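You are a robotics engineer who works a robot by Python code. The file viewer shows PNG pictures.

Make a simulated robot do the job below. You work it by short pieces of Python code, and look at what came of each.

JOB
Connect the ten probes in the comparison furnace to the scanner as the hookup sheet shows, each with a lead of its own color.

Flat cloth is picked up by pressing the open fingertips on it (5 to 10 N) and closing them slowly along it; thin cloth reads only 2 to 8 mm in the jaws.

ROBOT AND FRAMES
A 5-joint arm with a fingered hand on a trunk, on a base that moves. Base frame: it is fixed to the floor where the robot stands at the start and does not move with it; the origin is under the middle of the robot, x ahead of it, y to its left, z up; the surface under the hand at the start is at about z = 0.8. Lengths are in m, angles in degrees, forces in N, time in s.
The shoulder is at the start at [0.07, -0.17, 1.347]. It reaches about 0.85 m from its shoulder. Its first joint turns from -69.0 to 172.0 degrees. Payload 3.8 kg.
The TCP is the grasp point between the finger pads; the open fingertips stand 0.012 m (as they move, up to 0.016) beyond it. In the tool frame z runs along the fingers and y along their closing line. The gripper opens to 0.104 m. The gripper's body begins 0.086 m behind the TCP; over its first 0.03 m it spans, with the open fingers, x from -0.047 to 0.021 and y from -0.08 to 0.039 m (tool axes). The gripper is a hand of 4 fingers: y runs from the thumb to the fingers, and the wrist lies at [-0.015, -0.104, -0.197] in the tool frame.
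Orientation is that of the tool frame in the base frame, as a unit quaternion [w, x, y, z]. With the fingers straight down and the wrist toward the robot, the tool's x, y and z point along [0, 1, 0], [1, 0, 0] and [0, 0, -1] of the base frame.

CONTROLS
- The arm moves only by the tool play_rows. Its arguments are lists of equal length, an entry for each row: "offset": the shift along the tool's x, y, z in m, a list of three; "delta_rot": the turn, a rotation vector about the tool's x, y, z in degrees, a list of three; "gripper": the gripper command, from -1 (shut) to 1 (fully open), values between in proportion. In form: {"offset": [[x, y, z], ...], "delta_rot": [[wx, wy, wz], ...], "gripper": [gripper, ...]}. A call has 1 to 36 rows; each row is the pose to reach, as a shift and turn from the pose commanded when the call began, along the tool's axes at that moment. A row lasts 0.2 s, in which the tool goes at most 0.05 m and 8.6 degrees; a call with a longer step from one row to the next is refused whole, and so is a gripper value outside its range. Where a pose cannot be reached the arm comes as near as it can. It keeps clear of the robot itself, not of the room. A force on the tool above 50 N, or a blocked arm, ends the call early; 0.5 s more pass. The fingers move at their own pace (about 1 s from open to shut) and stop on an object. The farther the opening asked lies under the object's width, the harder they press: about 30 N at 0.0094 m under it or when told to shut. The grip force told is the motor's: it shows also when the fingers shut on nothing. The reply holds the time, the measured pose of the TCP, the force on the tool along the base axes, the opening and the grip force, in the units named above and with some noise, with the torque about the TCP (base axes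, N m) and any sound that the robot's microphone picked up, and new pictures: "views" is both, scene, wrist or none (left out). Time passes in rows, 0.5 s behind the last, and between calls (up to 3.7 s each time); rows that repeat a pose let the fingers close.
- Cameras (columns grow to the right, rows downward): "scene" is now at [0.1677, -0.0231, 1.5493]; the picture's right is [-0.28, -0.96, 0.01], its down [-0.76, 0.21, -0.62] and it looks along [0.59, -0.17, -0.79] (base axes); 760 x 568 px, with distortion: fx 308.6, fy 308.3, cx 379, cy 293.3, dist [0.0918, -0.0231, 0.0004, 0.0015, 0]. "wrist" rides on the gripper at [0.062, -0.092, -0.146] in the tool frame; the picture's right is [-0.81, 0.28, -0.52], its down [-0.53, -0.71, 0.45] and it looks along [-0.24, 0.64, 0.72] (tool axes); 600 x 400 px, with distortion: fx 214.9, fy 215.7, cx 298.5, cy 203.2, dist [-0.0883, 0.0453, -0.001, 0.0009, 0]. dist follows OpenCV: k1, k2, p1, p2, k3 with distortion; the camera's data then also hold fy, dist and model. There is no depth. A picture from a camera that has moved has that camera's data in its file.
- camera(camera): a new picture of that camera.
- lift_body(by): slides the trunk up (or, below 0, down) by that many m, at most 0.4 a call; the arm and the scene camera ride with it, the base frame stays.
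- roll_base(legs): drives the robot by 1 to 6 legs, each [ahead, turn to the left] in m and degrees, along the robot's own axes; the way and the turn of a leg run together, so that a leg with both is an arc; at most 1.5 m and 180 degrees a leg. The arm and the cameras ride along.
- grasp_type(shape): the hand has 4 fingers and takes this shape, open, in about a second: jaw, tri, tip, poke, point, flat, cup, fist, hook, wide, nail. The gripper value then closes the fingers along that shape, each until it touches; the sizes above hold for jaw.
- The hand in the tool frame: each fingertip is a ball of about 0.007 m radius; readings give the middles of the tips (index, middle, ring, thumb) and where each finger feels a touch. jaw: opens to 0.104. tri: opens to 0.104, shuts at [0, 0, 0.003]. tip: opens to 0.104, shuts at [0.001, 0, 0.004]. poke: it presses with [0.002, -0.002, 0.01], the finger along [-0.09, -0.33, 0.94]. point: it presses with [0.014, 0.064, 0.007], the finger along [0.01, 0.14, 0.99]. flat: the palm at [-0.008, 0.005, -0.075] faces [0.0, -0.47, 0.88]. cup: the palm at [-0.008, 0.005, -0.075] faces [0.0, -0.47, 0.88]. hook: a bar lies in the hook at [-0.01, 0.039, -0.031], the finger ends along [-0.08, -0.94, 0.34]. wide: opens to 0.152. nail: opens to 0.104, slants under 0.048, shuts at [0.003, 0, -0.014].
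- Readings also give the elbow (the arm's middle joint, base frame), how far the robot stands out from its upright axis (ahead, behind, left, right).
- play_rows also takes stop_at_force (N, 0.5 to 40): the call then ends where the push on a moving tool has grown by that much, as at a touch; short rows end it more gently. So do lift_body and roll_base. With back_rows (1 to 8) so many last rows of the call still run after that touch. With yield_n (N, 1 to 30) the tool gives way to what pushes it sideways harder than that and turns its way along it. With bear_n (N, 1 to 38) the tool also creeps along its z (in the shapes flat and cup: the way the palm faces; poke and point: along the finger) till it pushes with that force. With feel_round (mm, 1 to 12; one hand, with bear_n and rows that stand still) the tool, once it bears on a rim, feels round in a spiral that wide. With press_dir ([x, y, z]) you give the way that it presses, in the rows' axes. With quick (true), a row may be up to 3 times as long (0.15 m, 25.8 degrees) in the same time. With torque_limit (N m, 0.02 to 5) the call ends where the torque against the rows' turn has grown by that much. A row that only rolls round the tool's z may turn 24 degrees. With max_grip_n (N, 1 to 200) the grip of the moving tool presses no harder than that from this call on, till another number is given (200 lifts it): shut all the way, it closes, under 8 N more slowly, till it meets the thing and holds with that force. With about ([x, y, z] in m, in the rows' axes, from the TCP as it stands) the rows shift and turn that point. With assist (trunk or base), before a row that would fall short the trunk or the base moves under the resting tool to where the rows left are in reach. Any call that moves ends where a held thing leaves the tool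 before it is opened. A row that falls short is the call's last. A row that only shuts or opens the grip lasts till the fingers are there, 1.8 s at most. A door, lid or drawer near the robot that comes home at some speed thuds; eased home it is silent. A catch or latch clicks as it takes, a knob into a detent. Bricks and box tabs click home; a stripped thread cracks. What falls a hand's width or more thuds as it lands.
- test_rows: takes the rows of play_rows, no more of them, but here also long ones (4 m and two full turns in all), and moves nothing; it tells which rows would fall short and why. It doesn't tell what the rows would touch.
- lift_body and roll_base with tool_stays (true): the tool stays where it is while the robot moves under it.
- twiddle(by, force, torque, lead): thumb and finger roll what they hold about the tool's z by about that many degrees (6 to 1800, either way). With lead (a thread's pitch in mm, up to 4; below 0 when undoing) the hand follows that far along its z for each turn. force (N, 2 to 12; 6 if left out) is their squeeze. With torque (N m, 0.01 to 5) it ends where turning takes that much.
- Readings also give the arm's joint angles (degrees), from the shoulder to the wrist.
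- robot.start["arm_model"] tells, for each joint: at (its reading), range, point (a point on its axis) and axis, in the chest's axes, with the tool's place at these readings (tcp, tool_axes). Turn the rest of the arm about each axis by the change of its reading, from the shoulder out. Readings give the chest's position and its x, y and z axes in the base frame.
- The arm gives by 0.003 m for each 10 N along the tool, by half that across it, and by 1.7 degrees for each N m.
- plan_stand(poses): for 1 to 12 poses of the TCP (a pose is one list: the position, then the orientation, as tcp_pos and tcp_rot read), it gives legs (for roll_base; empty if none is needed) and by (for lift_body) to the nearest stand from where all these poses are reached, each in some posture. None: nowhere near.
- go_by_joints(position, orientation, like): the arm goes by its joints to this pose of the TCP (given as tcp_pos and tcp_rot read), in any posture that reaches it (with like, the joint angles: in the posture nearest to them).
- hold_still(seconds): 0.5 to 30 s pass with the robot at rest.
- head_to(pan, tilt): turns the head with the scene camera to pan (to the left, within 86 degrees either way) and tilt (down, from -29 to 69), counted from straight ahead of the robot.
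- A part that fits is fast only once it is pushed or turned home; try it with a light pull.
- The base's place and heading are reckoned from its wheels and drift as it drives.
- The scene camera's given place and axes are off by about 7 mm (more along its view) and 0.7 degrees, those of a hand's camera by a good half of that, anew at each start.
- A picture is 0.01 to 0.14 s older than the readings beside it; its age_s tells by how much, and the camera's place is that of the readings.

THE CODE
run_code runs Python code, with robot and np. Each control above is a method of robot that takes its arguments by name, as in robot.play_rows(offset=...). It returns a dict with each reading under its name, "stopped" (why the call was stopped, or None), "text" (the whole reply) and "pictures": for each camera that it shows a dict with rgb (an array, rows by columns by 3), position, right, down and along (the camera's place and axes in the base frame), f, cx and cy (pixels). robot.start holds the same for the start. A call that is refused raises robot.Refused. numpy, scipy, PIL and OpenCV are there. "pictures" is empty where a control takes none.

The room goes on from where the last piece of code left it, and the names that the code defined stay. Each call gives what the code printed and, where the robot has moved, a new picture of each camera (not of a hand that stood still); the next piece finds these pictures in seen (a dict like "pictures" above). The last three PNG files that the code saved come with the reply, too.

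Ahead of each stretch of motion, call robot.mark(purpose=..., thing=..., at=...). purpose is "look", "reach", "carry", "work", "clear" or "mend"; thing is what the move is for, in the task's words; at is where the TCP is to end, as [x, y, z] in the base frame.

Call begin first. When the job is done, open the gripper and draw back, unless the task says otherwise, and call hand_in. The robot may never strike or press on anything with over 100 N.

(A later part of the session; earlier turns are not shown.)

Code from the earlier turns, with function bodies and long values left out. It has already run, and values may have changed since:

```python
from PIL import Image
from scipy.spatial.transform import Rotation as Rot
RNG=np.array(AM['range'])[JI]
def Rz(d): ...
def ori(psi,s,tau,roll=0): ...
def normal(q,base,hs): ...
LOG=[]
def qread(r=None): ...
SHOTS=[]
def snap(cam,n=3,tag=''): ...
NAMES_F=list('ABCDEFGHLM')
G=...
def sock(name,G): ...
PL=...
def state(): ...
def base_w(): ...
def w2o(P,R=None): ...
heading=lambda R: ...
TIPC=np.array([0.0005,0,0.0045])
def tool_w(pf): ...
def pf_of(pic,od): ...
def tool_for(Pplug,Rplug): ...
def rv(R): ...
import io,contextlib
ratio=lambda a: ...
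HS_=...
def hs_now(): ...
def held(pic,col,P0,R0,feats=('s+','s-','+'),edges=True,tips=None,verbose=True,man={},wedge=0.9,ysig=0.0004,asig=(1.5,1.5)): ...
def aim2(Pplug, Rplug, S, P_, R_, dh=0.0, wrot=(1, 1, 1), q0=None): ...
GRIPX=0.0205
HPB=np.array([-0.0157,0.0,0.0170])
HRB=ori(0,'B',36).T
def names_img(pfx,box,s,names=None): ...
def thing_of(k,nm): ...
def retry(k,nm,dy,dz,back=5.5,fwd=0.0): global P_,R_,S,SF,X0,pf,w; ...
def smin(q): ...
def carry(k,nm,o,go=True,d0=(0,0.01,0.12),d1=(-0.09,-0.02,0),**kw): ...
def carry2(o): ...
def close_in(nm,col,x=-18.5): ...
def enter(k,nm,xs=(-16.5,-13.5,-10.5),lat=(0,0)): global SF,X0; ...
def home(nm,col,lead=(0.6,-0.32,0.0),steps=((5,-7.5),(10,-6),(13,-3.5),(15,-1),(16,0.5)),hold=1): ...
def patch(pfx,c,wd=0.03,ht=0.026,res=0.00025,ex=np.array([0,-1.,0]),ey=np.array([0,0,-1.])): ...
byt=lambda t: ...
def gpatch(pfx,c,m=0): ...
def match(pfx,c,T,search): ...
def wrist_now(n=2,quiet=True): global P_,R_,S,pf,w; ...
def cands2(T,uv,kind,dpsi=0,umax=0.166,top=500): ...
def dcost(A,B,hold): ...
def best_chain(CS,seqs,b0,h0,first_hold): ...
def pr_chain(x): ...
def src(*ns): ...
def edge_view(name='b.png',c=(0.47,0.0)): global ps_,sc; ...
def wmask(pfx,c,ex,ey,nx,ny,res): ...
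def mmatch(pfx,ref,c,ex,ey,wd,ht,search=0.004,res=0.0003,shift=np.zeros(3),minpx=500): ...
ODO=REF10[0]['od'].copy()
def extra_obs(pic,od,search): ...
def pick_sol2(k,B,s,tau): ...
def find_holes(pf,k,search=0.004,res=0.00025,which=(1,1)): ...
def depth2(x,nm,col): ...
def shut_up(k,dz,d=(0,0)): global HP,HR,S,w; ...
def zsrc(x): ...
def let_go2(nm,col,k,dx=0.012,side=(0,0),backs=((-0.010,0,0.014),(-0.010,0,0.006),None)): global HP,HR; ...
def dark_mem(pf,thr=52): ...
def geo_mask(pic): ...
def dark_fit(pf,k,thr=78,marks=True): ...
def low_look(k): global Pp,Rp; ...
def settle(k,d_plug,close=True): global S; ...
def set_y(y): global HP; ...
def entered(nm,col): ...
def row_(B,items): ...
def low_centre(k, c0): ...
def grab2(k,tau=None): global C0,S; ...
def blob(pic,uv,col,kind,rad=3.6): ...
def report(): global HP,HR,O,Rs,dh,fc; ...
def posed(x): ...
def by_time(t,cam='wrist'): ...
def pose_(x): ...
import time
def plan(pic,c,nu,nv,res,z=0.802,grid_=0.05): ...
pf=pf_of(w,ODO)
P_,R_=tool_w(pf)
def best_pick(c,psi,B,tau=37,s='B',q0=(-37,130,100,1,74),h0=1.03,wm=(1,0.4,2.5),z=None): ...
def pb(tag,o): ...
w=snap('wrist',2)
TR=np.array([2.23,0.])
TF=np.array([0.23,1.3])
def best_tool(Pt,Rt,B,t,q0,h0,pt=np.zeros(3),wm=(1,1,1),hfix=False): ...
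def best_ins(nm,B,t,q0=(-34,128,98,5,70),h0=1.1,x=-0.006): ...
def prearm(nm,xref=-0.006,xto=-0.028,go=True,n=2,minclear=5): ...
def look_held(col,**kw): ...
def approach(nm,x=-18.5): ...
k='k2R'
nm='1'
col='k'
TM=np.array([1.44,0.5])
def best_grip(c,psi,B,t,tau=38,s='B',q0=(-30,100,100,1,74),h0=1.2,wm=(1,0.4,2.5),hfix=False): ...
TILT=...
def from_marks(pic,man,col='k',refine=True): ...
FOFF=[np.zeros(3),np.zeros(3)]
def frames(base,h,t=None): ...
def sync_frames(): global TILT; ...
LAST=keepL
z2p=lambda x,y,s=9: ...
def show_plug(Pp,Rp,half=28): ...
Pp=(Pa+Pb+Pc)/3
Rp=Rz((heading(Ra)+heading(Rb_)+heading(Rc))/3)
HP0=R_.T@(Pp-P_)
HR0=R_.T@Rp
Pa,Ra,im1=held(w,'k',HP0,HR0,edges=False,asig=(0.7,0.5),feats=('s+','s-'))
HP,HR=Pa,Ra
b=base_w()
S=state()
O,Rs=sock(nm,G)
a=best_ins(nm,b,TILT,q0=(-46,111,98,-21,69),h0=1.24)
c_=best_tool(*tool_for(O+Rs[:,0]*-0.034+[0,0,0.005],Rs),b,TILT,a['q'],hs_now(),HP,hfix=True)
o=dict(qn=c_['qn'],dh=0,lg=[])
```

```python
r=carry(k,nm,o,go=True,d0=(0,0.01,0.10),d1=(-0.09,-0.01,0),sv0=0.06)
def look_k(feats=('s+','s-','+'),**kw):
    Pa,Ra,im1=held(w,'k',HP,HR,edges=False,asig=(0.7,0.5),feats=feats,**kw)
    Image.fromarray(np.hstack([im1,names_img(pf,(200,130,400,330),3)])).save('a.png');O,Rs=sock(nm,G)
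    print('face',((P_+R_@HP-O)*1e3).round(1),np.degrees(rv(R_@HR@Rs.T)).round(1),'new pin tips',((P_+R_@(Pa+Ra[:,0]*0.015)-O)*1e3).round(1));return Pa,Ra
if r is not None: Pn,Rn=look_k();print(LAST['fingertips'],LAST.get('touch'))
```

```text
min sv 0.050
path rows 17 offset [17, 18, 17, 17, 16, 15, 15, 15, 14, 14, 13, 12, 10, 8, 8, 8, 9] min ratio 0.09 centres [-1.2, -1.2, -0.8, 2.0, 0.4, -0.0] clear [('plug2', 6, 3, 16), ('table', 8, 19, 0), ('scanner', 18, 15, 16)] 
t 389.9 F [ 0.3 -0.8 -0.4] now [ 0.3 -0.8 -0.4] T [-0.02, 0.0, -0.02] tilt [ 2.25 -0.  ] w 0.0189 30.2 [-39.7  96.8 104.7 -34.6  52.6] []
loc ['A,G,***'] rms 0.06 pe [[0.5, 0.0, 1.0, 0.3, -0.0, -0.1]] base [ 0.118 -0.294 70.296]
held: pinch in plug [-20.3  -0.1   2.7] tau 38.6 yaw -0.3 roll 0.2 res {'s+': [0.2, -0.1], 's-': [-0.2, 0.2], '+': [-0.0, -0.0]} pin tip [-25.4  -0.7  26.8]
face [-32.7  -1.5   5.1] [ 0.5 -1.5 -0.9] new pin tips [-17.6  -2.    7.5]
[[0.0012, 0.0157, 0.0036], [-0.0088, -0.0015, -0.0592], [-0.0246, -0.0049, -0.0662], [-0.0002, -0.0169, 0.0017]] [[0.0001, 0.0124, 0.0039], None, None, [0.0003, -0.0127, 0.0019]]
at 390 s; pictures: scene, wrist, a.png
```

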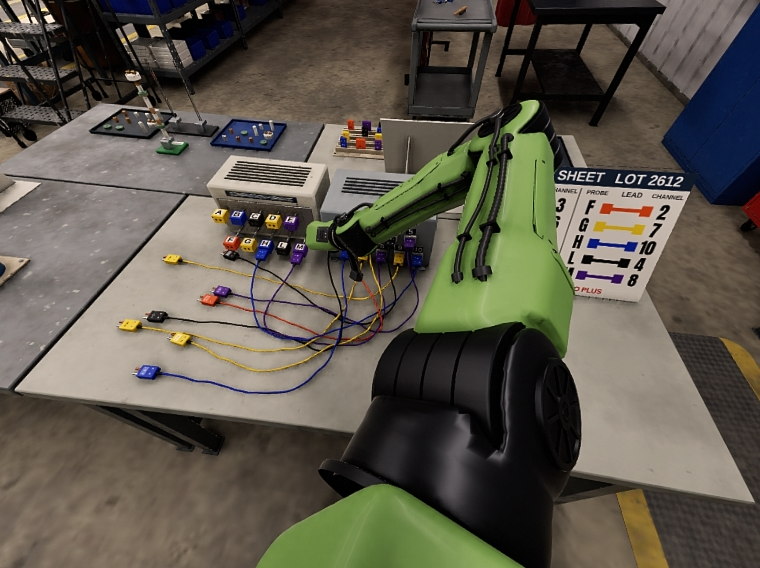

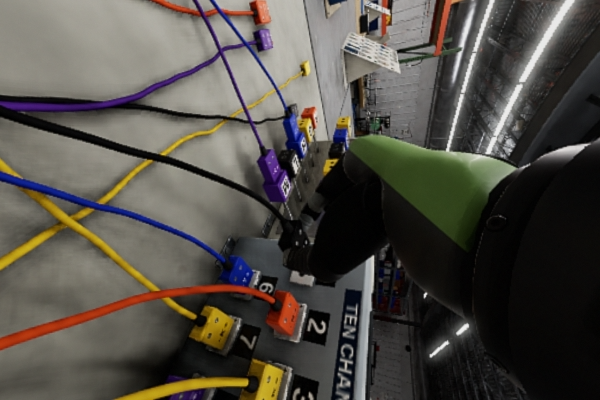

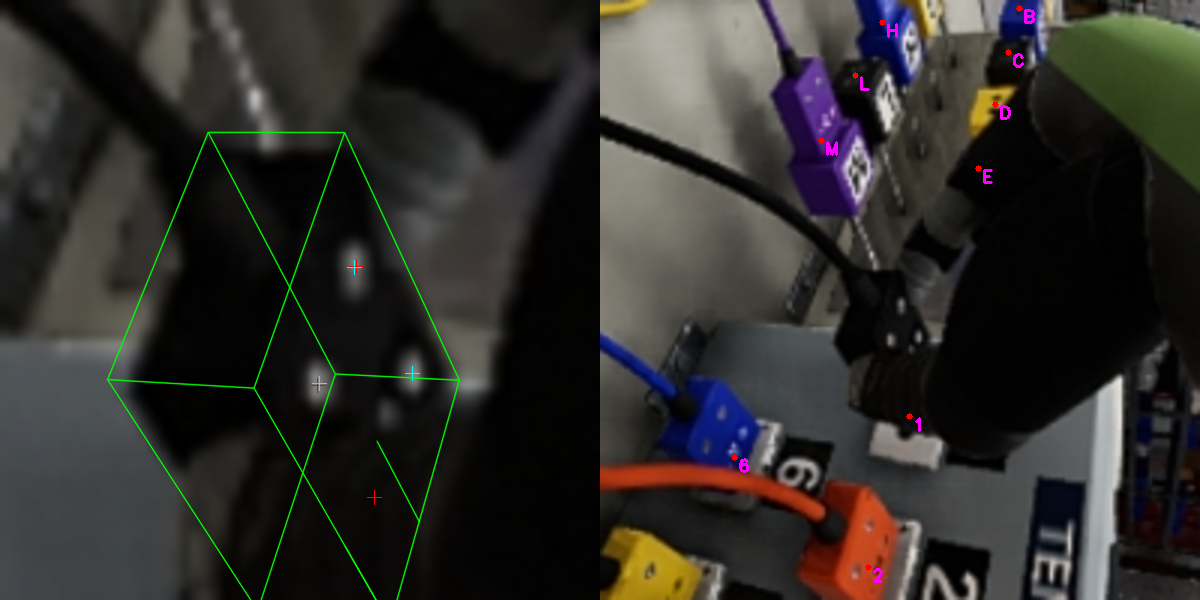

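```python
HP=HP+(Pn-HP)*0.85;HR=Rot.from_rotvec(rv(Rn@HR.T)*0.85).as_matrix()@HR;O,Rs=sock(nm,G)
print(aim2(O+Rs[:,0]*-0.006,Rs,S,P_,R_,None)[1:],[aim2(O+Rs[:,0]*x,Rs,S,P_,R_,0.)[2].round(1) for x in (-0.018,-0.006,0.008)])
e_=max(np.abs(aim2(O+Rs[:,0]*x,Rs,S,P_,R_,0.)[2]).max() for x in (-0.018,-0.006,0.008))
if e_<2.6:
    r=approach(nm)
    if r is not None: wrist_now(3,False);Pn,Rn=look_k()
```

```text
(np.float64(-0.0005330576591919381), array([ 0., -0.,  0.])) [array([ 0.3, -0.7, -0.3]), array([-0.1,  0.1,  0. ]), array([-1. ,  1.2,  0.1])]
turn left [ 0.6 -2.  -1. ] [ 0.3 -0.7 -0.3] e 13 
t 391.0 F [-0.3  0.7  0.1] now [-0.3  0.7  0.1] T [0.01, -0.01, 0.01] tilt [2.24 0.01] w 0.0183 30.1 [-42.   99.9  99.1 -27.1  58. ] []
loc ['A,D,***'] rms 0.07 pe [[0.2, 0.4, 1.5, 0.2, -0.0, 0.0]] base [ 0.118 -0.294 70.322]
held: pinch in plug [-20.4  -0.1   2.8] tau 38.5 yaw -0.2 roll 0.2 res {'s+': [0.2, -0.2], 's-': [-0.2, 0.2], '+': [-0.0, -0.0]} pin tip [-25.4  -0.7  26.9]
face [-15.4  -0.1   1.6] [ 0.5 -0.7 -0.8] new pin tips [-0.3 -0.2  2.1]
at 391 s; pictures: scene, wrist, a.png
```

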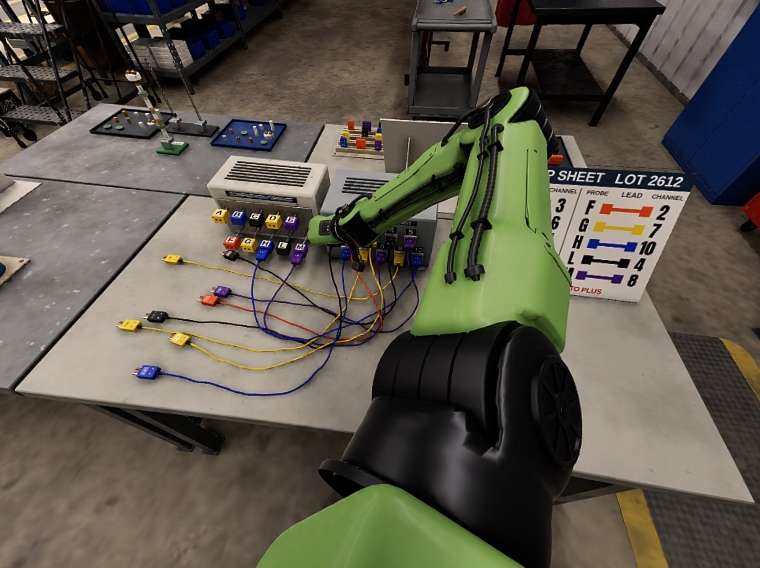

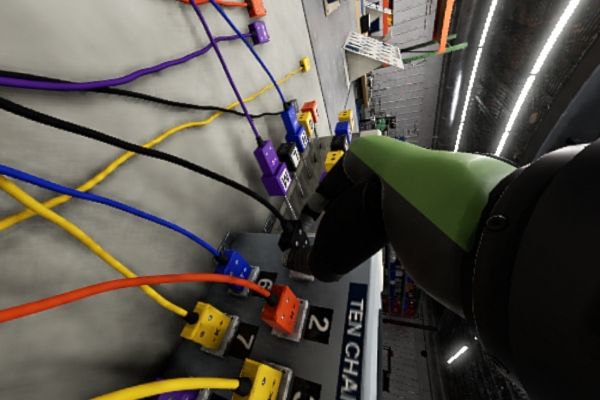

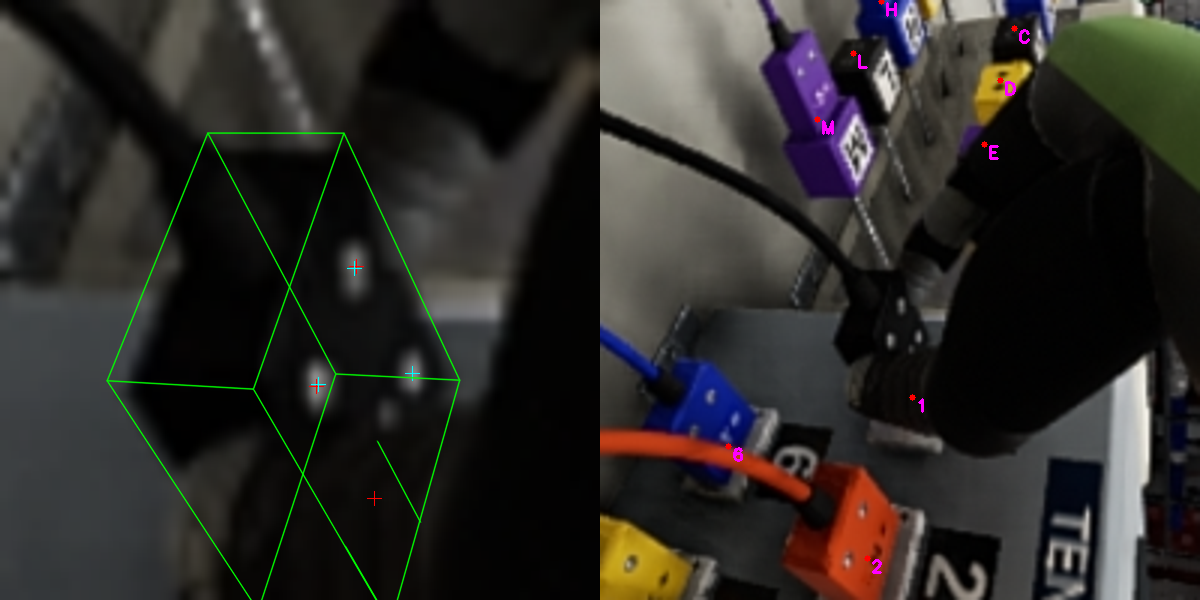

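```python
HP=(HP+Pn)/2;HR=Rot.from_matrix([HR,Rn]).mean().as_matrix()
ok=enter(k,nm,xs=(-17,-16.3,-13.5,-10.5),lat=(0,0.0));print(ok);print(entered(nm,col))
```

```text
turn left [ 0.3 -0.6 -0.3] [ 0.1 -0.2 -0.1] e 13 
t 392.3 F [-4.6 -2.2  1. ] now [-4.6 -2.2  1. ] T [0.02, 0.01, -0.05] tilt [ 2.19 -0.03] w 0.0185 30.3 [-42.8 101.   97.7 -24.9  58.9] []
face [-13.6   0.9  -0.1] F [-4.6 -2.2  1. ]
False
pin tips now [1.5 1.  0.7] F [-4.6 -2.2  1. ]
False
at 392 s; pictures: scene, wrist, a.png
```

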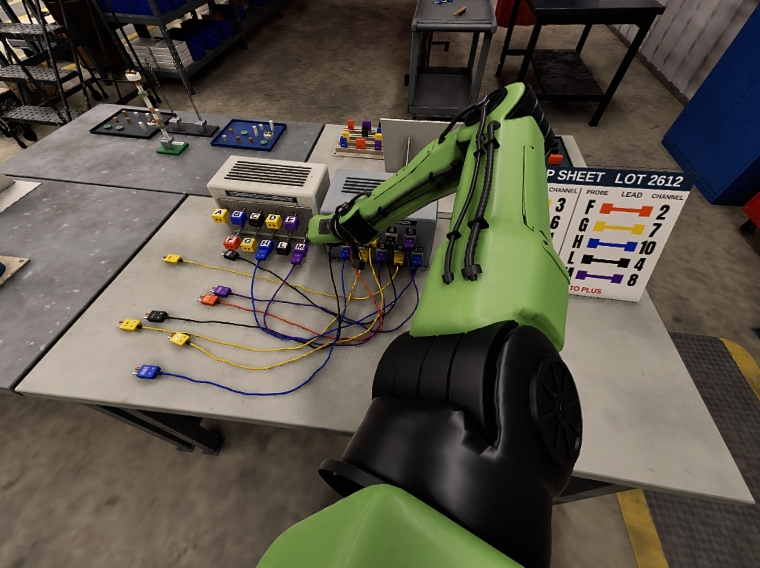

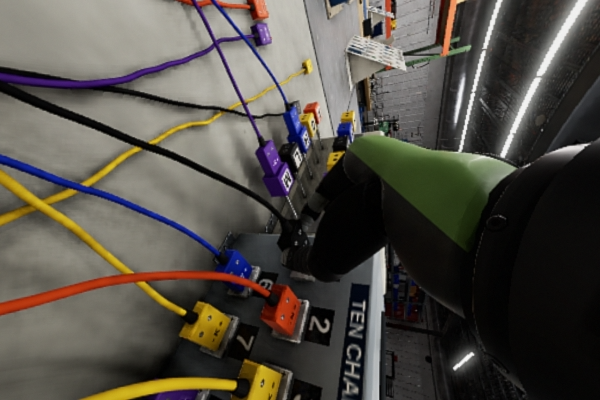

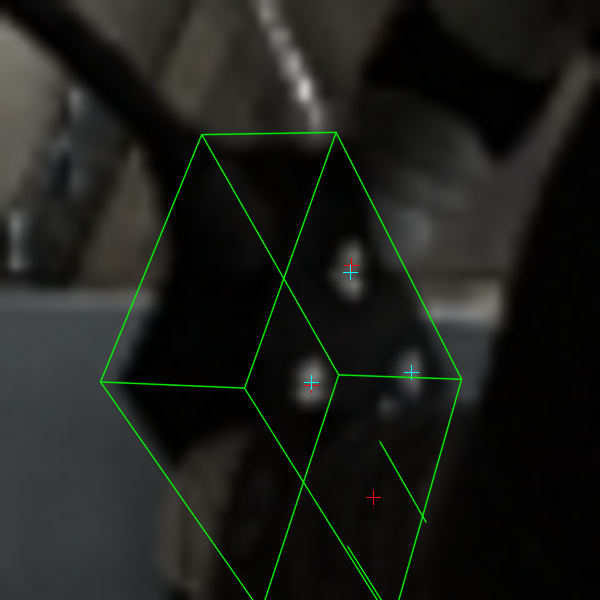

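```python
ev=[(95.9,'9','y'),(129.1,'7','y'),(148.4,'8','p'),(180.5,'6','b'),(215.6,'10','b'),(249.5,'H','b'),(282.0,'3','y'),(301.7,'4','k'),(322.5,'2','o'),(368.7,'5','p'),(393,'1','k')]
for t_,n_,c_ in ev:
    O_,Rs_=sock(n_,G);sh_=[s for s in SHOTS if s['cam']=='wrist' and t_-3.2<s['read']['clock']<=t_ and 'pose' in s];last={}
    for s in sh_: last[s['read']['clock']]=s
    for tt,s in last.items():
        try:
            Pq,Rq=tool_w(posed(s))
            with contextlib.redirect_stdout(io.StringIO()): Pa,Ra,_=held(s,c_,HPB,HRB,edges=False,asig=(0.7,0.5))
            tp_=np.array(s['read']['fingertips']);mid=(tp_[0]+tp_[3])/2
            print(n_,c_,tt,'pins',((Pq+Rq@(Pa+Ra[:,0]*0.015)-O_)*1e3).round(1),'pinch',((Pq+Rq@mid-O_)*1e3).round(1),'tau %.0f'%np.degrees(np.arctan2(Ra[2,0],-Ra[2,2])),'F',(Rz(ODO[2])@np.array(s['read']['wrist_force'])).round(1),'snap' in s['read']['text'])
        except Exception as ex_: print(n_,tt,ex_)
```

```text
7 y 126.1 pins [ 1.3  1.2 -1.2] pinch [-34.2   1.4   1.6] tau 35 F [-7.3 -0.1 -0.1] False
7 y 127.6 pins [ 5.2  1.3 -0.1] pinch [-29.2  -0.4   3.4] tau 36 F [-3.   1.9 -0.1] False
7 y 129.1 pins [15.5 -2.3 -5.1] pinch [-17.6  -0.9   1.8] tau 40 F [-11.7   6.2  -3. ] True
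8 p 145.8 pins [-5.1 -1.3  0.5] pinch [-39.   -0.7   2. ] tau 36 F [ 0.6 -0.7 -0.3] False
8 p 146.9 pins [ 2.5 -0.9  1.1] pinch [-31.8   0.1   2.6] tau 35 F [-2.4 -1.6  0.8] False
8 p 148.4 pins [14.4 -0.3 15. ] pinch [-19.3  -0.6   2.3] tau 15 F [-18.7   0.3   2.8] True
6 b 178.1 pins [-11.    4.    5.5] pinch [-37.5  -0.3   3.7] tau 46 F [ 0.2 -0.  -0.9] False
6 b 179.0 pins [-0.8  0.  22.9] pinch [-31.8  -1.    4.7] tau 4 F [-1.   0.2 -0.1] False
6 b 180.5 pins [19.   0.6  3.1] pinch [-18.3  -0.7   3.7] tau 39 F [-14.4   6.4   1.7] True
10 b 212.8 pins [-10.3   2.7   3.2] pinch [-46.8   2.3   4.9] tau 36 F [0.  0.2 0.4] False
10 b 213.5 pins [-3.9 -0.3 -1. ] pinch [-40.5  -0.5   1. ] tau 36 F [-0.1 -0.9 -0.8] False
10 b 214.3 pins [3.7 1.1 0.3] pinch [-32.7   0.7   2.3] tau 36 F [-0.2 -0.3 -1.2] False
10 b 215.6 pins [15.5 -1.  -0.1] pinch [-19.5  -1.2   3.1] tau 36 F [-15.9   3.8   0.6] True
H b 246.8 pins [2.4 0.1 0.8] pinch [-33.2   0.    1.8] tau 39 F [-4.1  0.  -0.1] False
H b 248.1 pins [ 2.1 -0.4  1.1] pinch [-32.1  -0.6   3.3] tau 41 F [-2.3  1.2 -0.5] False
H b 249.5 pins [14.3 -0.6 -0.6] pinch [-18.3  -1.2   1.4] tau 43 F [-15.6   3.1   0. ] True
3 y 279.2 pins [-3.3  0.7  0.6] pinch [-39.1   1.    2.4] tau 36 F [-0.1  0.7 -0.7] False
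3 y 280.2 pins [ 1.4 -0.5  0.9] pinch [-32.9  -1.4   2.3] tau 37 F [-2.1  1.9 -0.5] False
3 y 282.0 pins [15.8 -0.9  0.7] pinch [-19.   -0.8   1.4] tau 35 F [-13.6   6.2   1.7] True
4 k 299.2 pins [-1.5 -0.5 -1.1] pinch [-36.9  -0.9   0.9] tau 39 F [-0.8  0.1  0.4] False
4 k 300.4 pins [3.  0.1 0.6] pinch [-32.1  -0.2   2.8] tau 39 F [-0.8 -0.2 -0.8] False
4 k 301.7 pins [15.7 -0.7  0.8] pinch [-19.1  -1.    1.8] tau 37 F [-12.9   2.9  -2. ] True
2 o 319.4 pins [-14.4  -3.6  -1.3] pinch [-51.4  -3.5   1. ] tau 37 F [ 0.2  0.1 -0.2] False
2 o 320.3 pins [-3.3 -0.3  0.3] pinch [-40.2  -0.4   3. ] tau 37 F [ 0.1  0.1 -0.1] False
2 o 321.2 pins [ 3.2 -0.4  1.1] pinch [-32.9  -0.3   3.2] tau 37 F [-1.6 -2.2  0.1] False
2 o 322.5 pins [15.8 -0.4 -0.2] pinch [-21.1  -0.4   3.1] tau 37 F [-15.    2.7   0.9] True
5 p 366.2 pins [-2.5  0.4 -1.6] pinch [-38.8  -0.1  -0.3] tau 38 F [ 0.   0.7 -0.2] False
5 p 367.3 pins [3.4 1.  1.3] pinch [-32.6   0.5   1.6] tau 36 F [-2.9  1.1  0.7] False
5 p 368.7 pins [15.1 -0.3  1.1] pinch [-19.    0.1   2. ] tau 36 F [-19.4   5.1   1.3] True
1 k 389.9 pins [-17.5  -1.9   7.5] pinch [-53.   -1.3   7.7] tau 39 F [ 0.3 -0.8 -0.4] False
1 k 391.0 pins [-0.3 -0.2  2.1] pinch [-35.7   0.1   4.2] tau 38 F [-0.3  0.7  0.1] False
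1 k 392.3 pins [1.5 1.  0.7] pinch [-33.9   0.9   2.6] tau 37 F [-4.6 -2.2  1. ] False
at 392 s; pictures: none, as the robot has not moved
```

```python
ok=retry(k,nm,-1.3,-0.1,back=5.0,fwd=0.3);print(ok);print(entered(nm,col))
```

```text
t 393.3 F [-2.4 -0.1 -0.1] now [-2.4 -0.1 -0.1] T [0.04, -0.05, -0.02] tilt [2.23 0.01] w 0.0185 29.6 [-42.4 100.2  97.8 -25.1  58.1] []
face [-12.3  -0.4  -0.5] F [-2.4 -0.1 -0.1]
True
pin tips now [ 3.  -0.5  0. ] F [-2.4 -0.1 -0.1]
True
at 393 s; pictures: scene, wrist, a.png
```

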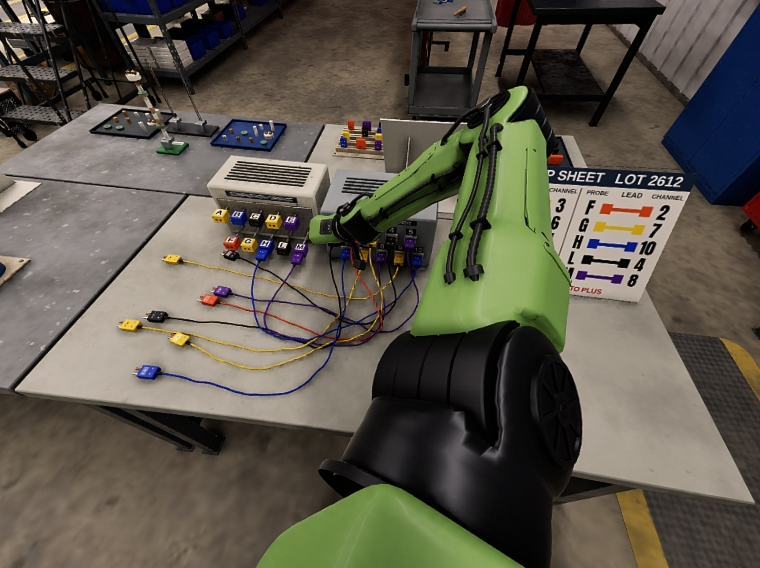

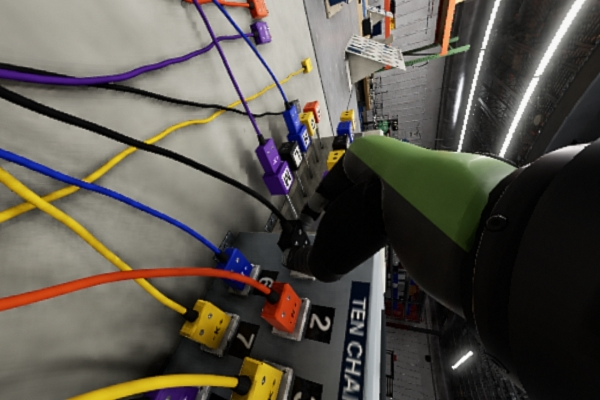

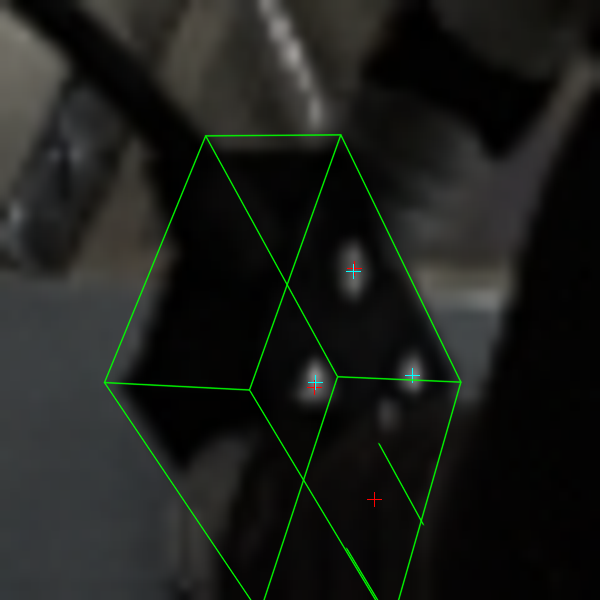

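```python
robot.mark(purpose='work',thing=thing_of(k,nm),at=w2o(tool_for(*sock(nm,G))[0]).tolist())
ok=home(nm,col,lead=(0.6,-0.33,-0.02));print(ok)
```

```text
t 394.7 F [-15.3   1.1   3.6] now [-15.3   1.1   3.6] T [0.02, 0.05, 0.07] tilt [ 2.04 -0.03] w 0.0189 29.8 [-44.  102.1  92.8 -18.6  60.4] ['heard: snap']
tips [[1.5, 16.3, 4.6], [1.5, -17.1, 1.8]] in socket frame [[-18.6, 15.4, 1.2], [-19.6, -18.0, 3.5]]
depth: face at 1.6 mm side [-0.1 -0.2] deg [-0.6 -1.4 -0.1] rms 0.10
force [-15.3   1.1   3.6] moment at the pins [-0.002  0.05   0.029]
True
at 395 s; pictures: scene, wrist, a.png
```

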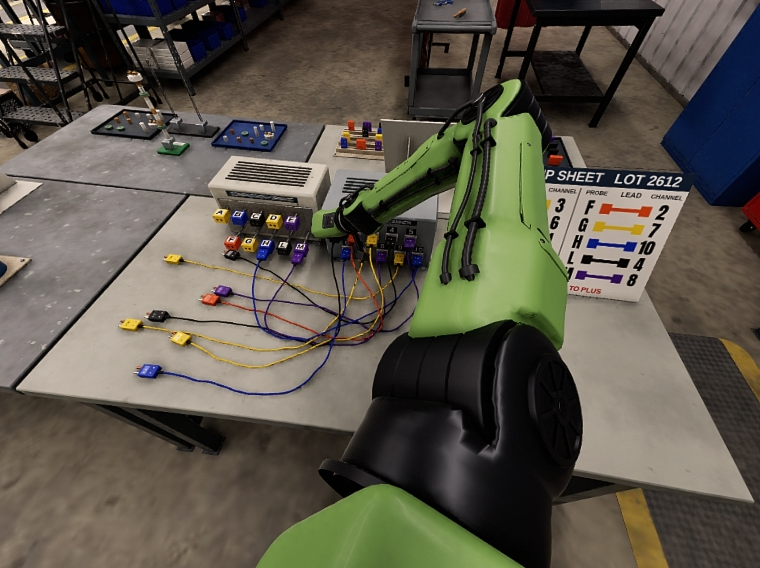

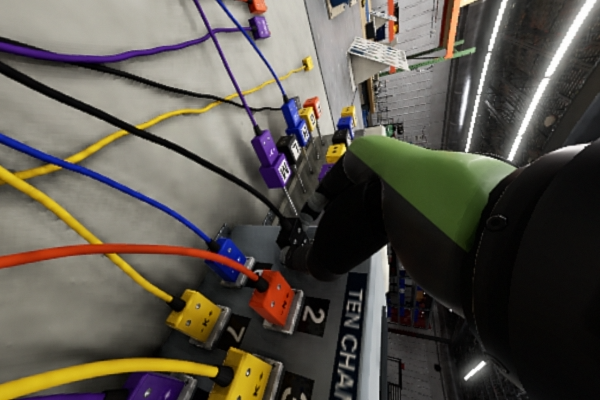

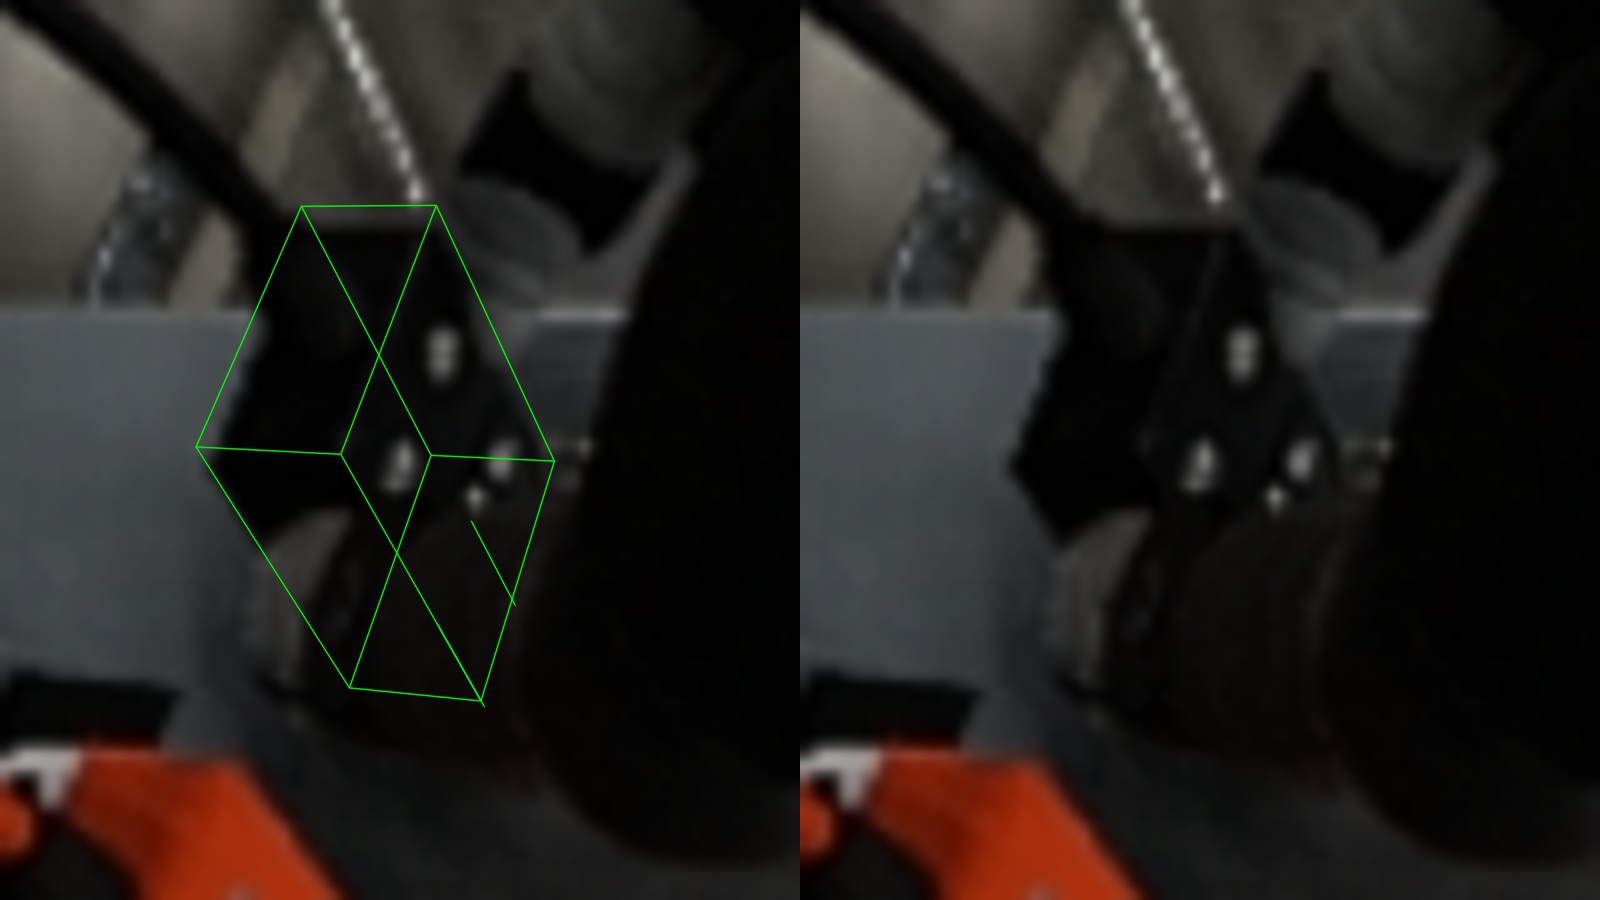

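```python
r=let_go2(nm,col,k);HP,HR=HPB.copy(),HRB.copy()
wrist_now(2,False);sc=snap('scene',3);ps_=pf_of(sc,ODO);print(P_,base_w(),hs_now())
plan(ps_,(0.66,0.2),720,1000,0.0007,z=0.808).save('a.png')
```

```text
t 396.9 F [-0.6  0.   0.2] now [-0.6  0.   0.2] T [-0.04, 0.03, -0.01] tilt [2.25 0.  ] w 0.0356 0.1 [-39.4  97.9 100.7 -31.4  54.3] []
loc ['A,D,E,G,***'] rms 0.10 pe [[0.3, -0.0, 0.9, 0.2, -0.0, -0.0]] base [ 0.118 -0.295 70.407]
locate n 7 rms 0.05 pe [[-0.0, 0.0, -0.1, -0.0, 0.0, -0.0]]
[ 0.8518 -0.046   0.9229] [ 0.1182 -0.2951 70.4067] 1.2555999999999998
at 397 s; pictures: scene, wrist, a.png
```

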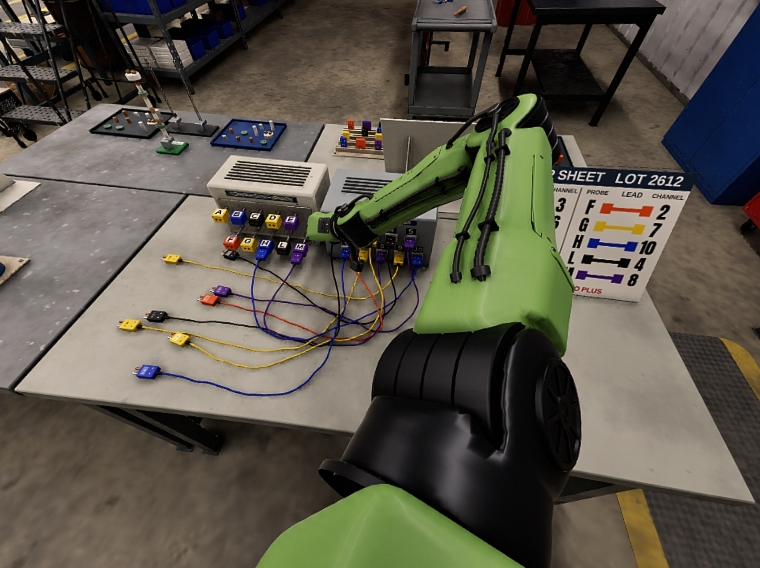

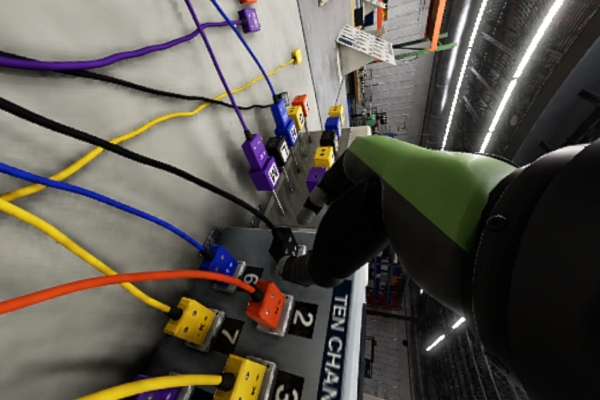

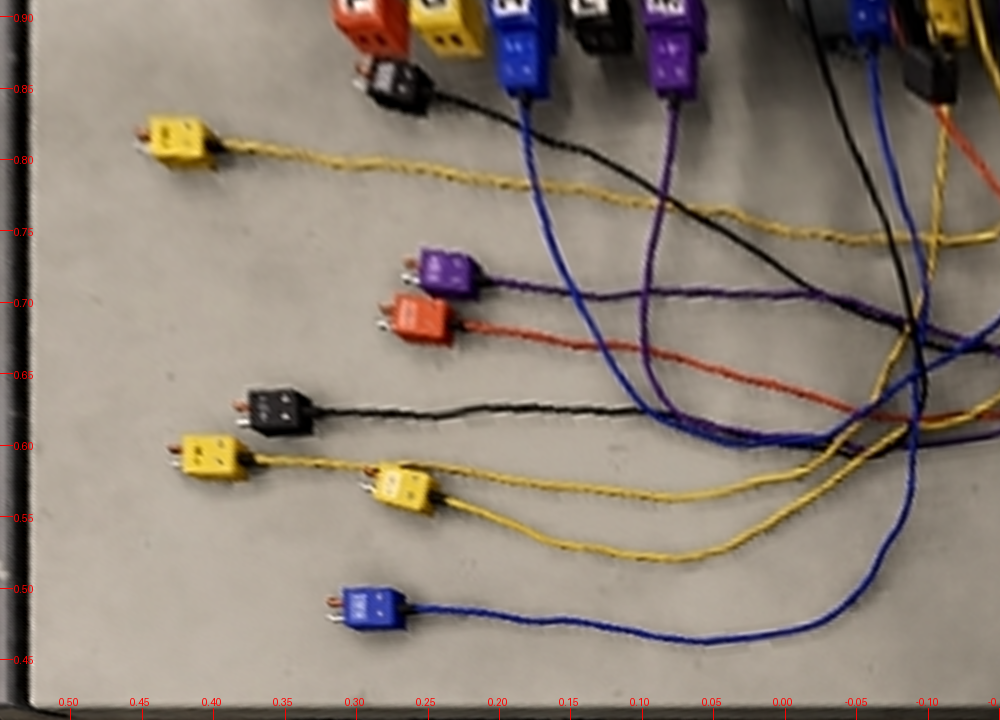

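```python
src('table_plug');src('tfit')
PL.update({'k1L':(0.851,0.272,76),'y1L':(0.812,0.422,87),'p1L':(0.72,0.236,83),'oL':(0.688,0.253,85),'k2L':(0.624,0.353,90),'y2L':(0.592,0.401,88),'y3L':(0.57,0.267,76),'b1L':(0.486,0.287,89)})
LEFT=['k1L','y1L','p1L','oL','k2L','y2L','y3L','b1L'];DEST={'k1L':'L','y1L':'D','p1L':'E','oL':'F','k2L':'C','y2L':'G','y3L':'A','b1L':'B'}
for n_ in NAMES_F: print(n_,sock(n_,G)[0].round(4),round(heading(sock(n_,G)[1]),2))
def nominal_hold(s,tau,x=-GRIPX,z=0.0024):
    R=ori(0,s,tau);HR_=R.T;HP_=TIPC-HR_@np.array([x,0,z]);return HP_,HR_
HPA,HRA=nominal_hold('A',35);print(HPA,HP0,nominal_hold('B',38),HPB)
print(HS_.round(3))
```

```text
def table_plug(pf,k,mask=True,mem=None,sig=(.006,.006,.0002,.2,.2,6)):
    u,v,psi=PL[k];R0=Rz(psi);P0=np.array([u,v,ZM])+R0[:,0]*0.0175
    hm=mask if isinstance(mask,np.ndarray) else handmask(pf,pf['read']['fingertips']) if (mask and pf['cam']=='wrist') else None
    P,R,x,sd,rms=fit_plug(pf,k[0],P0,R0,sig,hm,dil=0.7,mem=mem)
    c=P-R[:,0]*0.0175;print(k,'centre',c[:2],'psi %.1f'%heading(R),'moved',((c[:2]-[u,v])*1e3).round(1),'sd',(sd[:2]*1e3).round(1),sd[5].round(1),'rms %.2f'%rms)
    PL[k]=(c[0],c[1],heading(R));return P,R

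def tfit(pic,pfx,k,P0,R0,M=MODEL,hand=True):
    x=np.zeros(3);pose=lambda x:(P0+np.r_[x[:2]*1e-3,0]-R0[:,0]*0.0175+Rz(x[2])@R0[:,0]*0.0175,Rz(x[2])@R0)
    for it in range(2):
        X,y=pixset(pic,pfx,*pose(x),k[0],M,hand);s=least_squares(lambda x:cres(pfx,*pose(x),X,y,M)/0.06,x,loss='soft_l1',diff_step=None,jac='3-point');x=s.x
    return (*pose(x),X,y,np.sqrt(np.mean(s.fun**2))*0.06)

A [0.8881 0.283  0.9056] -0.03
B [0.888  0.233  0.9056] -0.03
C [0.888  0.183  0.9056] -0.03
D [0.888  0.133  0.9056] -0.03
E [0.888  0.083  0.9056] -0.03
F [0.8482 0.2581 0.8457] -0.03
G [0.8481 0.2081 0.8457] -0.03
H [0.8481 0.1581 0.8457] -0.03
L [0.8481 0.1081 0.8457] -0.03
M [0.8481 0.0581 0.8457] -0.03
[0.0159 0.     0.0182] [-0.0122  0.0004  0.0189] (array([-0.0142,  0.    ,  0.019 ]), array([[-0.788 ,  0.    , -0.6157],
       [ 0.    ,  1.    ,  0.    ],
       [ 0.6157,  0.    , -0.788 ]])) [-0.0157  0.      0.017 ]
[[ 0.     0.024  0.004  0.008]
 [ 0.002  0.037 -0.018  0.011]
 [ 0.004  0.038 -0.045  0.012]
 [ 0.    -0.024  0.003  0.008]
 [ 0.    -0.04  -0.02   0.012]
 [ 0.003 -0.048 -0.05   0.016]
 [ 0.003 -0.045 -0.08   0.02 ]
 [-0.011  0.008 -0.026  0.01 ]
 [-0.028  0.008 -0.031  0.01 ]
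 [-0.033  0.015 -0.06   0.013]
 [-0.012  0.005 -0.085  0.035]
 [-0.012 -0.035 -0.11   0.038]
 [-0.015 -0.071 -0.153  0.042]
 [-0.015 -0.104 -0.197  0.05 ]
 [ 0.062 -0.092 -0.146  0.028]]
at 397 s; pictures: none, as the robot has not moved
```

```python
FOFF[0]=np.array([0.0004,-0.0022,0.0001]);FOFF[1]=np.array([-0.0005,0.0,0.0009]);TILT=TR.copy()
def insA(nm,B,tau=35,x=-0.006,q0=(-8,51,105,-103,148),h0=1.26,t=None,yaw=0,hold=None):
    hp,hr=nominal_hold('A',tau) if hold is None else hold;O,Rs=sock(nm,G);Rt=Rz(yaw)@Rs@hr.T
    return best_tool(O+Rs[:,0]*x-Rt@hp,Rt,B,TILT if t is None else t,np.array(q0,float),h0,hp)
def mg(a): return min((a['q']-RNG[:,0]).min(),(RNG[:,1]-a['q']).min(),(a['qn']-RNG[:,0]).min(),(RNG[:,1]-a['qn']).min())
def cell(a):
    if a['res']>0.0006 or np.abs(a['err']).max()>1.5: return '    --     '
    return 'e%2.0f m%2.0f h%2.0f'%(a['ep']*1e3,mg(a),(a['h']-1)*100)
t0=time.time()
for n_,u in (('C',0.175),('H',0.175)):
  for tau in (35,):
    print(n_,'u',u,'tau',tau);vs_=np.arange(-0.15,0.36,0.05);print('     '+' | '.join('  dv %5.2f '%x for x in vs_))
    for th in range(20,81,10):
        print('%3d  '%th+' | '.join(cell(insA(n_,(u,sock(n_,G)[0][1]+dv,th),tau)) for dv in vs_))
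print(time.time()-t0)
```

```text
C u 0.175 tau 35
       dv -0.15  |   dv -0.10  |   dv -0.05  |   dv  0.00  |   dv  0.05  |   dv  0.10  |   dv  0.15  |   dv  0.20  |   dv  0.25  |   dv  0.30  |   dv  0.35 
 20      --      |     --      |     --      |     --      |     --      |     --      |     --      |     --      |     --      |     --      | e24 m 3 h10
 30      --      |     --      |     --      |     --      |     --      |     --      |     --      |     --      |     --      | e21 m17 h26 | e27 m32 h33
 40      --      |     --      |     --      |     --      |     --      |     --      |     --      | e20 m 8 h27 | e23 m21 h35 | e30 m18 h39 | e42 m16 h42
 50      --      |     --      |     --      |     --      |     --      | e20 m 2 h29 | e22 m13 h36 | e28 m 9 h41 | e36 m 6 h44 | e50 m 4 h47 |     --     
 60      --      |     --      |     --      |     --      | e23 m 8 h37 | e29 m 3 h42 | e38 m 2 h47 |     --      |     --      |     --      |     --     
 70      --      |     --      | e26 m 3 h39 |     --      |     --      |     --      |     --      |     --      |     --      |     --      |     --     
 80      --      |     --      |     --      |     --      |     --      |     --      |     --      |     --      |     --      |     --      |     --     
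H u 0.175 tau 35
       dv -0.15  |   dv -0.10  |   dv -0.05  |   dv  0.00  |   dv  0.05  |   dv  0.10  |   dv  0.15  |   dv  0.20  |   dv  0.25  |   dv  0.30  |   dv  0.35 
 20      --      |     --      |     --      |     --      |     --      |     --      |     --      |     --      |     --      |     --      | e23 m10 h13
 30      --      |     --      |     --      |     --      |     --      |     --      |     --      |     --      | e23 m 2 h15 | e18 m17 h23 | e20 m26 h29
 40      --      |     --      |     --      |     --      |     --      |     --      |     --      | e20 m 6 h23 | e17 m16 h29 | e22 m11 h34 | e30 m 9 h37
 50      --      |     --      |     --      |     --      |     --      |     --      | e17 m 9 h29 | e19 m 4 h34 | e27 m 2 h38 |     --      |     --     
 60      --      |     --      |     --      |     --      | e18 m 4 h30 |     --      |     --      |     --      |     --      |     --      |     --     
 70      --      |     --      | e20 m 2 h32 |     --      |     --      |     --      |     --      |     --      |     --      |     --      |     --     
 80      --      |     --      |     --      |     --      |     --      |     --      |     --      |     --      |     --      |     --      |     --     
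9.752368927001953
at 397 s; pictures: none, as the robot has not moved
```

```python
def scan(n_,u,tau,t,vs_,ths_):
    print(n_,'u',u,'tau',tau,'tilt',t);print('     '+' | '.join('  dv %5.2f '%x for x in vs_))
    for th in ths_: print('%3d  '%th+' | '.join(cell(insA(n_,(u,sock(n_,G)[0][1]+dv,th),tau,t=t)) for dv in vs_))
vs_=np.arange(0.0,0.41,0.05)
scan('C',0.175,35,TF,vs_,range(15,61,10))
scan('C',0.175,35,TM,vs_,range(15,61,10))
scan('C',0.175,25,TR,vs_,range(15,66,10))
scan('C',0.175,45,TR,vs_,range(15,61,10))
scan('C',0.2,35,TR,vs_,range(15,61,10))
```

```text
C u 0.175 tau 35 tilt [0.23 1.3 ]
       dv  0.00  |   dv  0.05  |   dv  0.10  |   dv  0.15  |   dv  0.20  |   dv  0.25  |   dv  0.30  |   dv  0.35  |   dv  0.40 
 15      --      |     --      |     --      |     --      |     --      |     --      |     --      | e15 m 7 h 9 | e15 m31 h24
 25      --      |     --      |     --      |     --      |     --      | e15 m 2 h14 | e15 m22 h26 | e13 m37 h32 | e12 m38 h37
 35      --      |     --      |     --      |     --      | e15 m13 h27 | e13 m27 h34 | e11 m24 h38 | e 9 m23 h41 | e 8 m25 h44
 45      --      |     --      | e16 m 5 h27 | e14 m19 h35 | e11 m15 h39 | e 9 m13 h43 | e 7 m12 h45 | e 5 m12 h47 | e 3 m13 h47
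 55  e17 m 2 h29 | e15 m13 h36 | e12 m 9 h41 | e10 m 6 h45 | e 7 m 4 h47 |     --      |     --      |     --      |     --     
C u 0.175 tau 35 tilt [1.44 0.5 ]
       dv  0.00  |   dv  0.05  |   dv  0.10  |   dv  0.15  |   dv  0.20  |   dv  0.25  |   dv  0.30  |   dv  0.35  |   dv  0.40 
 15      --      |     --      |     --      |     --      |     --      |     --      |     --      |     --      | e 7 m15 h14
 25      --      |     --      |     --      |     --      |     --      |     --      | e 7 m10 h19 | e 5 m28 h29 | e 5 m39 h34
 35      --      |     --      |     --      |     --      | e 8 m 2 h21 | e 5 m19 h30 | e 3 m25 h36 | e 7 m23 h40 | e24 m23 h42
 45      --      |     --      |     --      | e 5 m11 h31 | e 3 m16 h37 | e 2 m13 h41 | e11 m11 h44 | e28 m10 h46 | e39 m 9 h47
 55      --      | e 4 m 4 h32 | e 3 m 9 h38 | e 2 m 6 h43 | e 7 m 3 h46 |     --      |     --      |     --      |     --     
C u 0.175 tau 25 tilt [2.23 0.  ]
       dv  0.00  |   dv  0.05  |   dv  0.10  |   dv  0.15  |   dv  0.20  |   dv  0.25  |   dv  0.30  |   dv  0.35  |   dv  0.40 
 15      --      |     --      |     --      |     --      |     --      |     --      |     --      |     --      |     --     
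 25      --      |     --      |     --      |     --      |     --      |     --      |     --      | e28 m18 h28 | e41 m34 h35
 35      --      |     --      |     --      |     --      |     --      | e26 m13 h32 | e36 m28 h39 | e52 m38 h44 | e66 m38 h47
 45      --      |     --      |     --      | e25 m 8 h34 | e34 m23 h41 | e47 m26 h46 |     --      |     --      |     --     
 55      --      | e26 m 4 h36 | e36 m19 h43 | e43 m17 h47 |     --      |     --      |     --      |     --      |     --     
 65  e41 m14 h46 |     --      |     --      |     --      |     --      |     --      |     --      |     --      |     --     
C u 0.175 tau 45 tilt [2.23 0.  ]
       dv  0.00  |   dv  0.05  |   dv  0.10  |   dv  0.15  |   dv  0.20  |   dv  0.25  |   dv  0.30  |   dv  0.35  |   dv  0.40 
 15      --      |     --      |     --      |     --      |     --      |     --      |     --      |     --      | e24 m11 h 5
 25      --      |     --      |     --      |     --      |     --      |     --      | e24 m 2 h 8 | e17 m23 h21 | e20 m27 h27
 35      --      |     --      |     --      |     --      |     --      | e18 m12 h22 | e15 m13 h28 | e17 m 7 h32 | e24 m 3 h35
 45      --      |     --      |     --      | e19 m 2 h22 | e15 m 5 h29 |     --      |     --      |     --      |     --     
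 55      --      |     --      | e16 m 2 h30 |     --      |     --      |     --      |     --      |     --      |     --     
C u 0.2 tau 35 tilt [2.23 0.  ]
       dv  0.00  |   dv  0.05  |   dv  0.10  |   dv  0.15  |   dv  0.20  |   dv  0.25  |   dv  0.30  |   dv  0.35  |   dv  0.40 
 15      --      |     --      |     --      |     --      |     --      |     --      |     --      |     --      | e24 m 8 h11
 25      --      |     --      |     --      |     --      |     --      |     --      | e24 m 2 h17 | e21 m22 h28 | e28 m36 h33
 35      --      |     --      |     --      |     --      |     --      | e20 m12 h28 | e22 m23 h35 | e29 m19 h39 | e42 m18 h42
 45      --      |     --      |     --      | e21 m 2 h28 | e20 m14 h35 | e25 m 9 h40 | e32 m 6 h43 | e45 m 4 h46 | e53 m 3 h47
 55      --      |     --      | e21 m 8 h36 | e24 m 3 h41 |     --      |     --      |     --      |     --      |     --
at 397 s; pictures: none, as the robot has not moved
```

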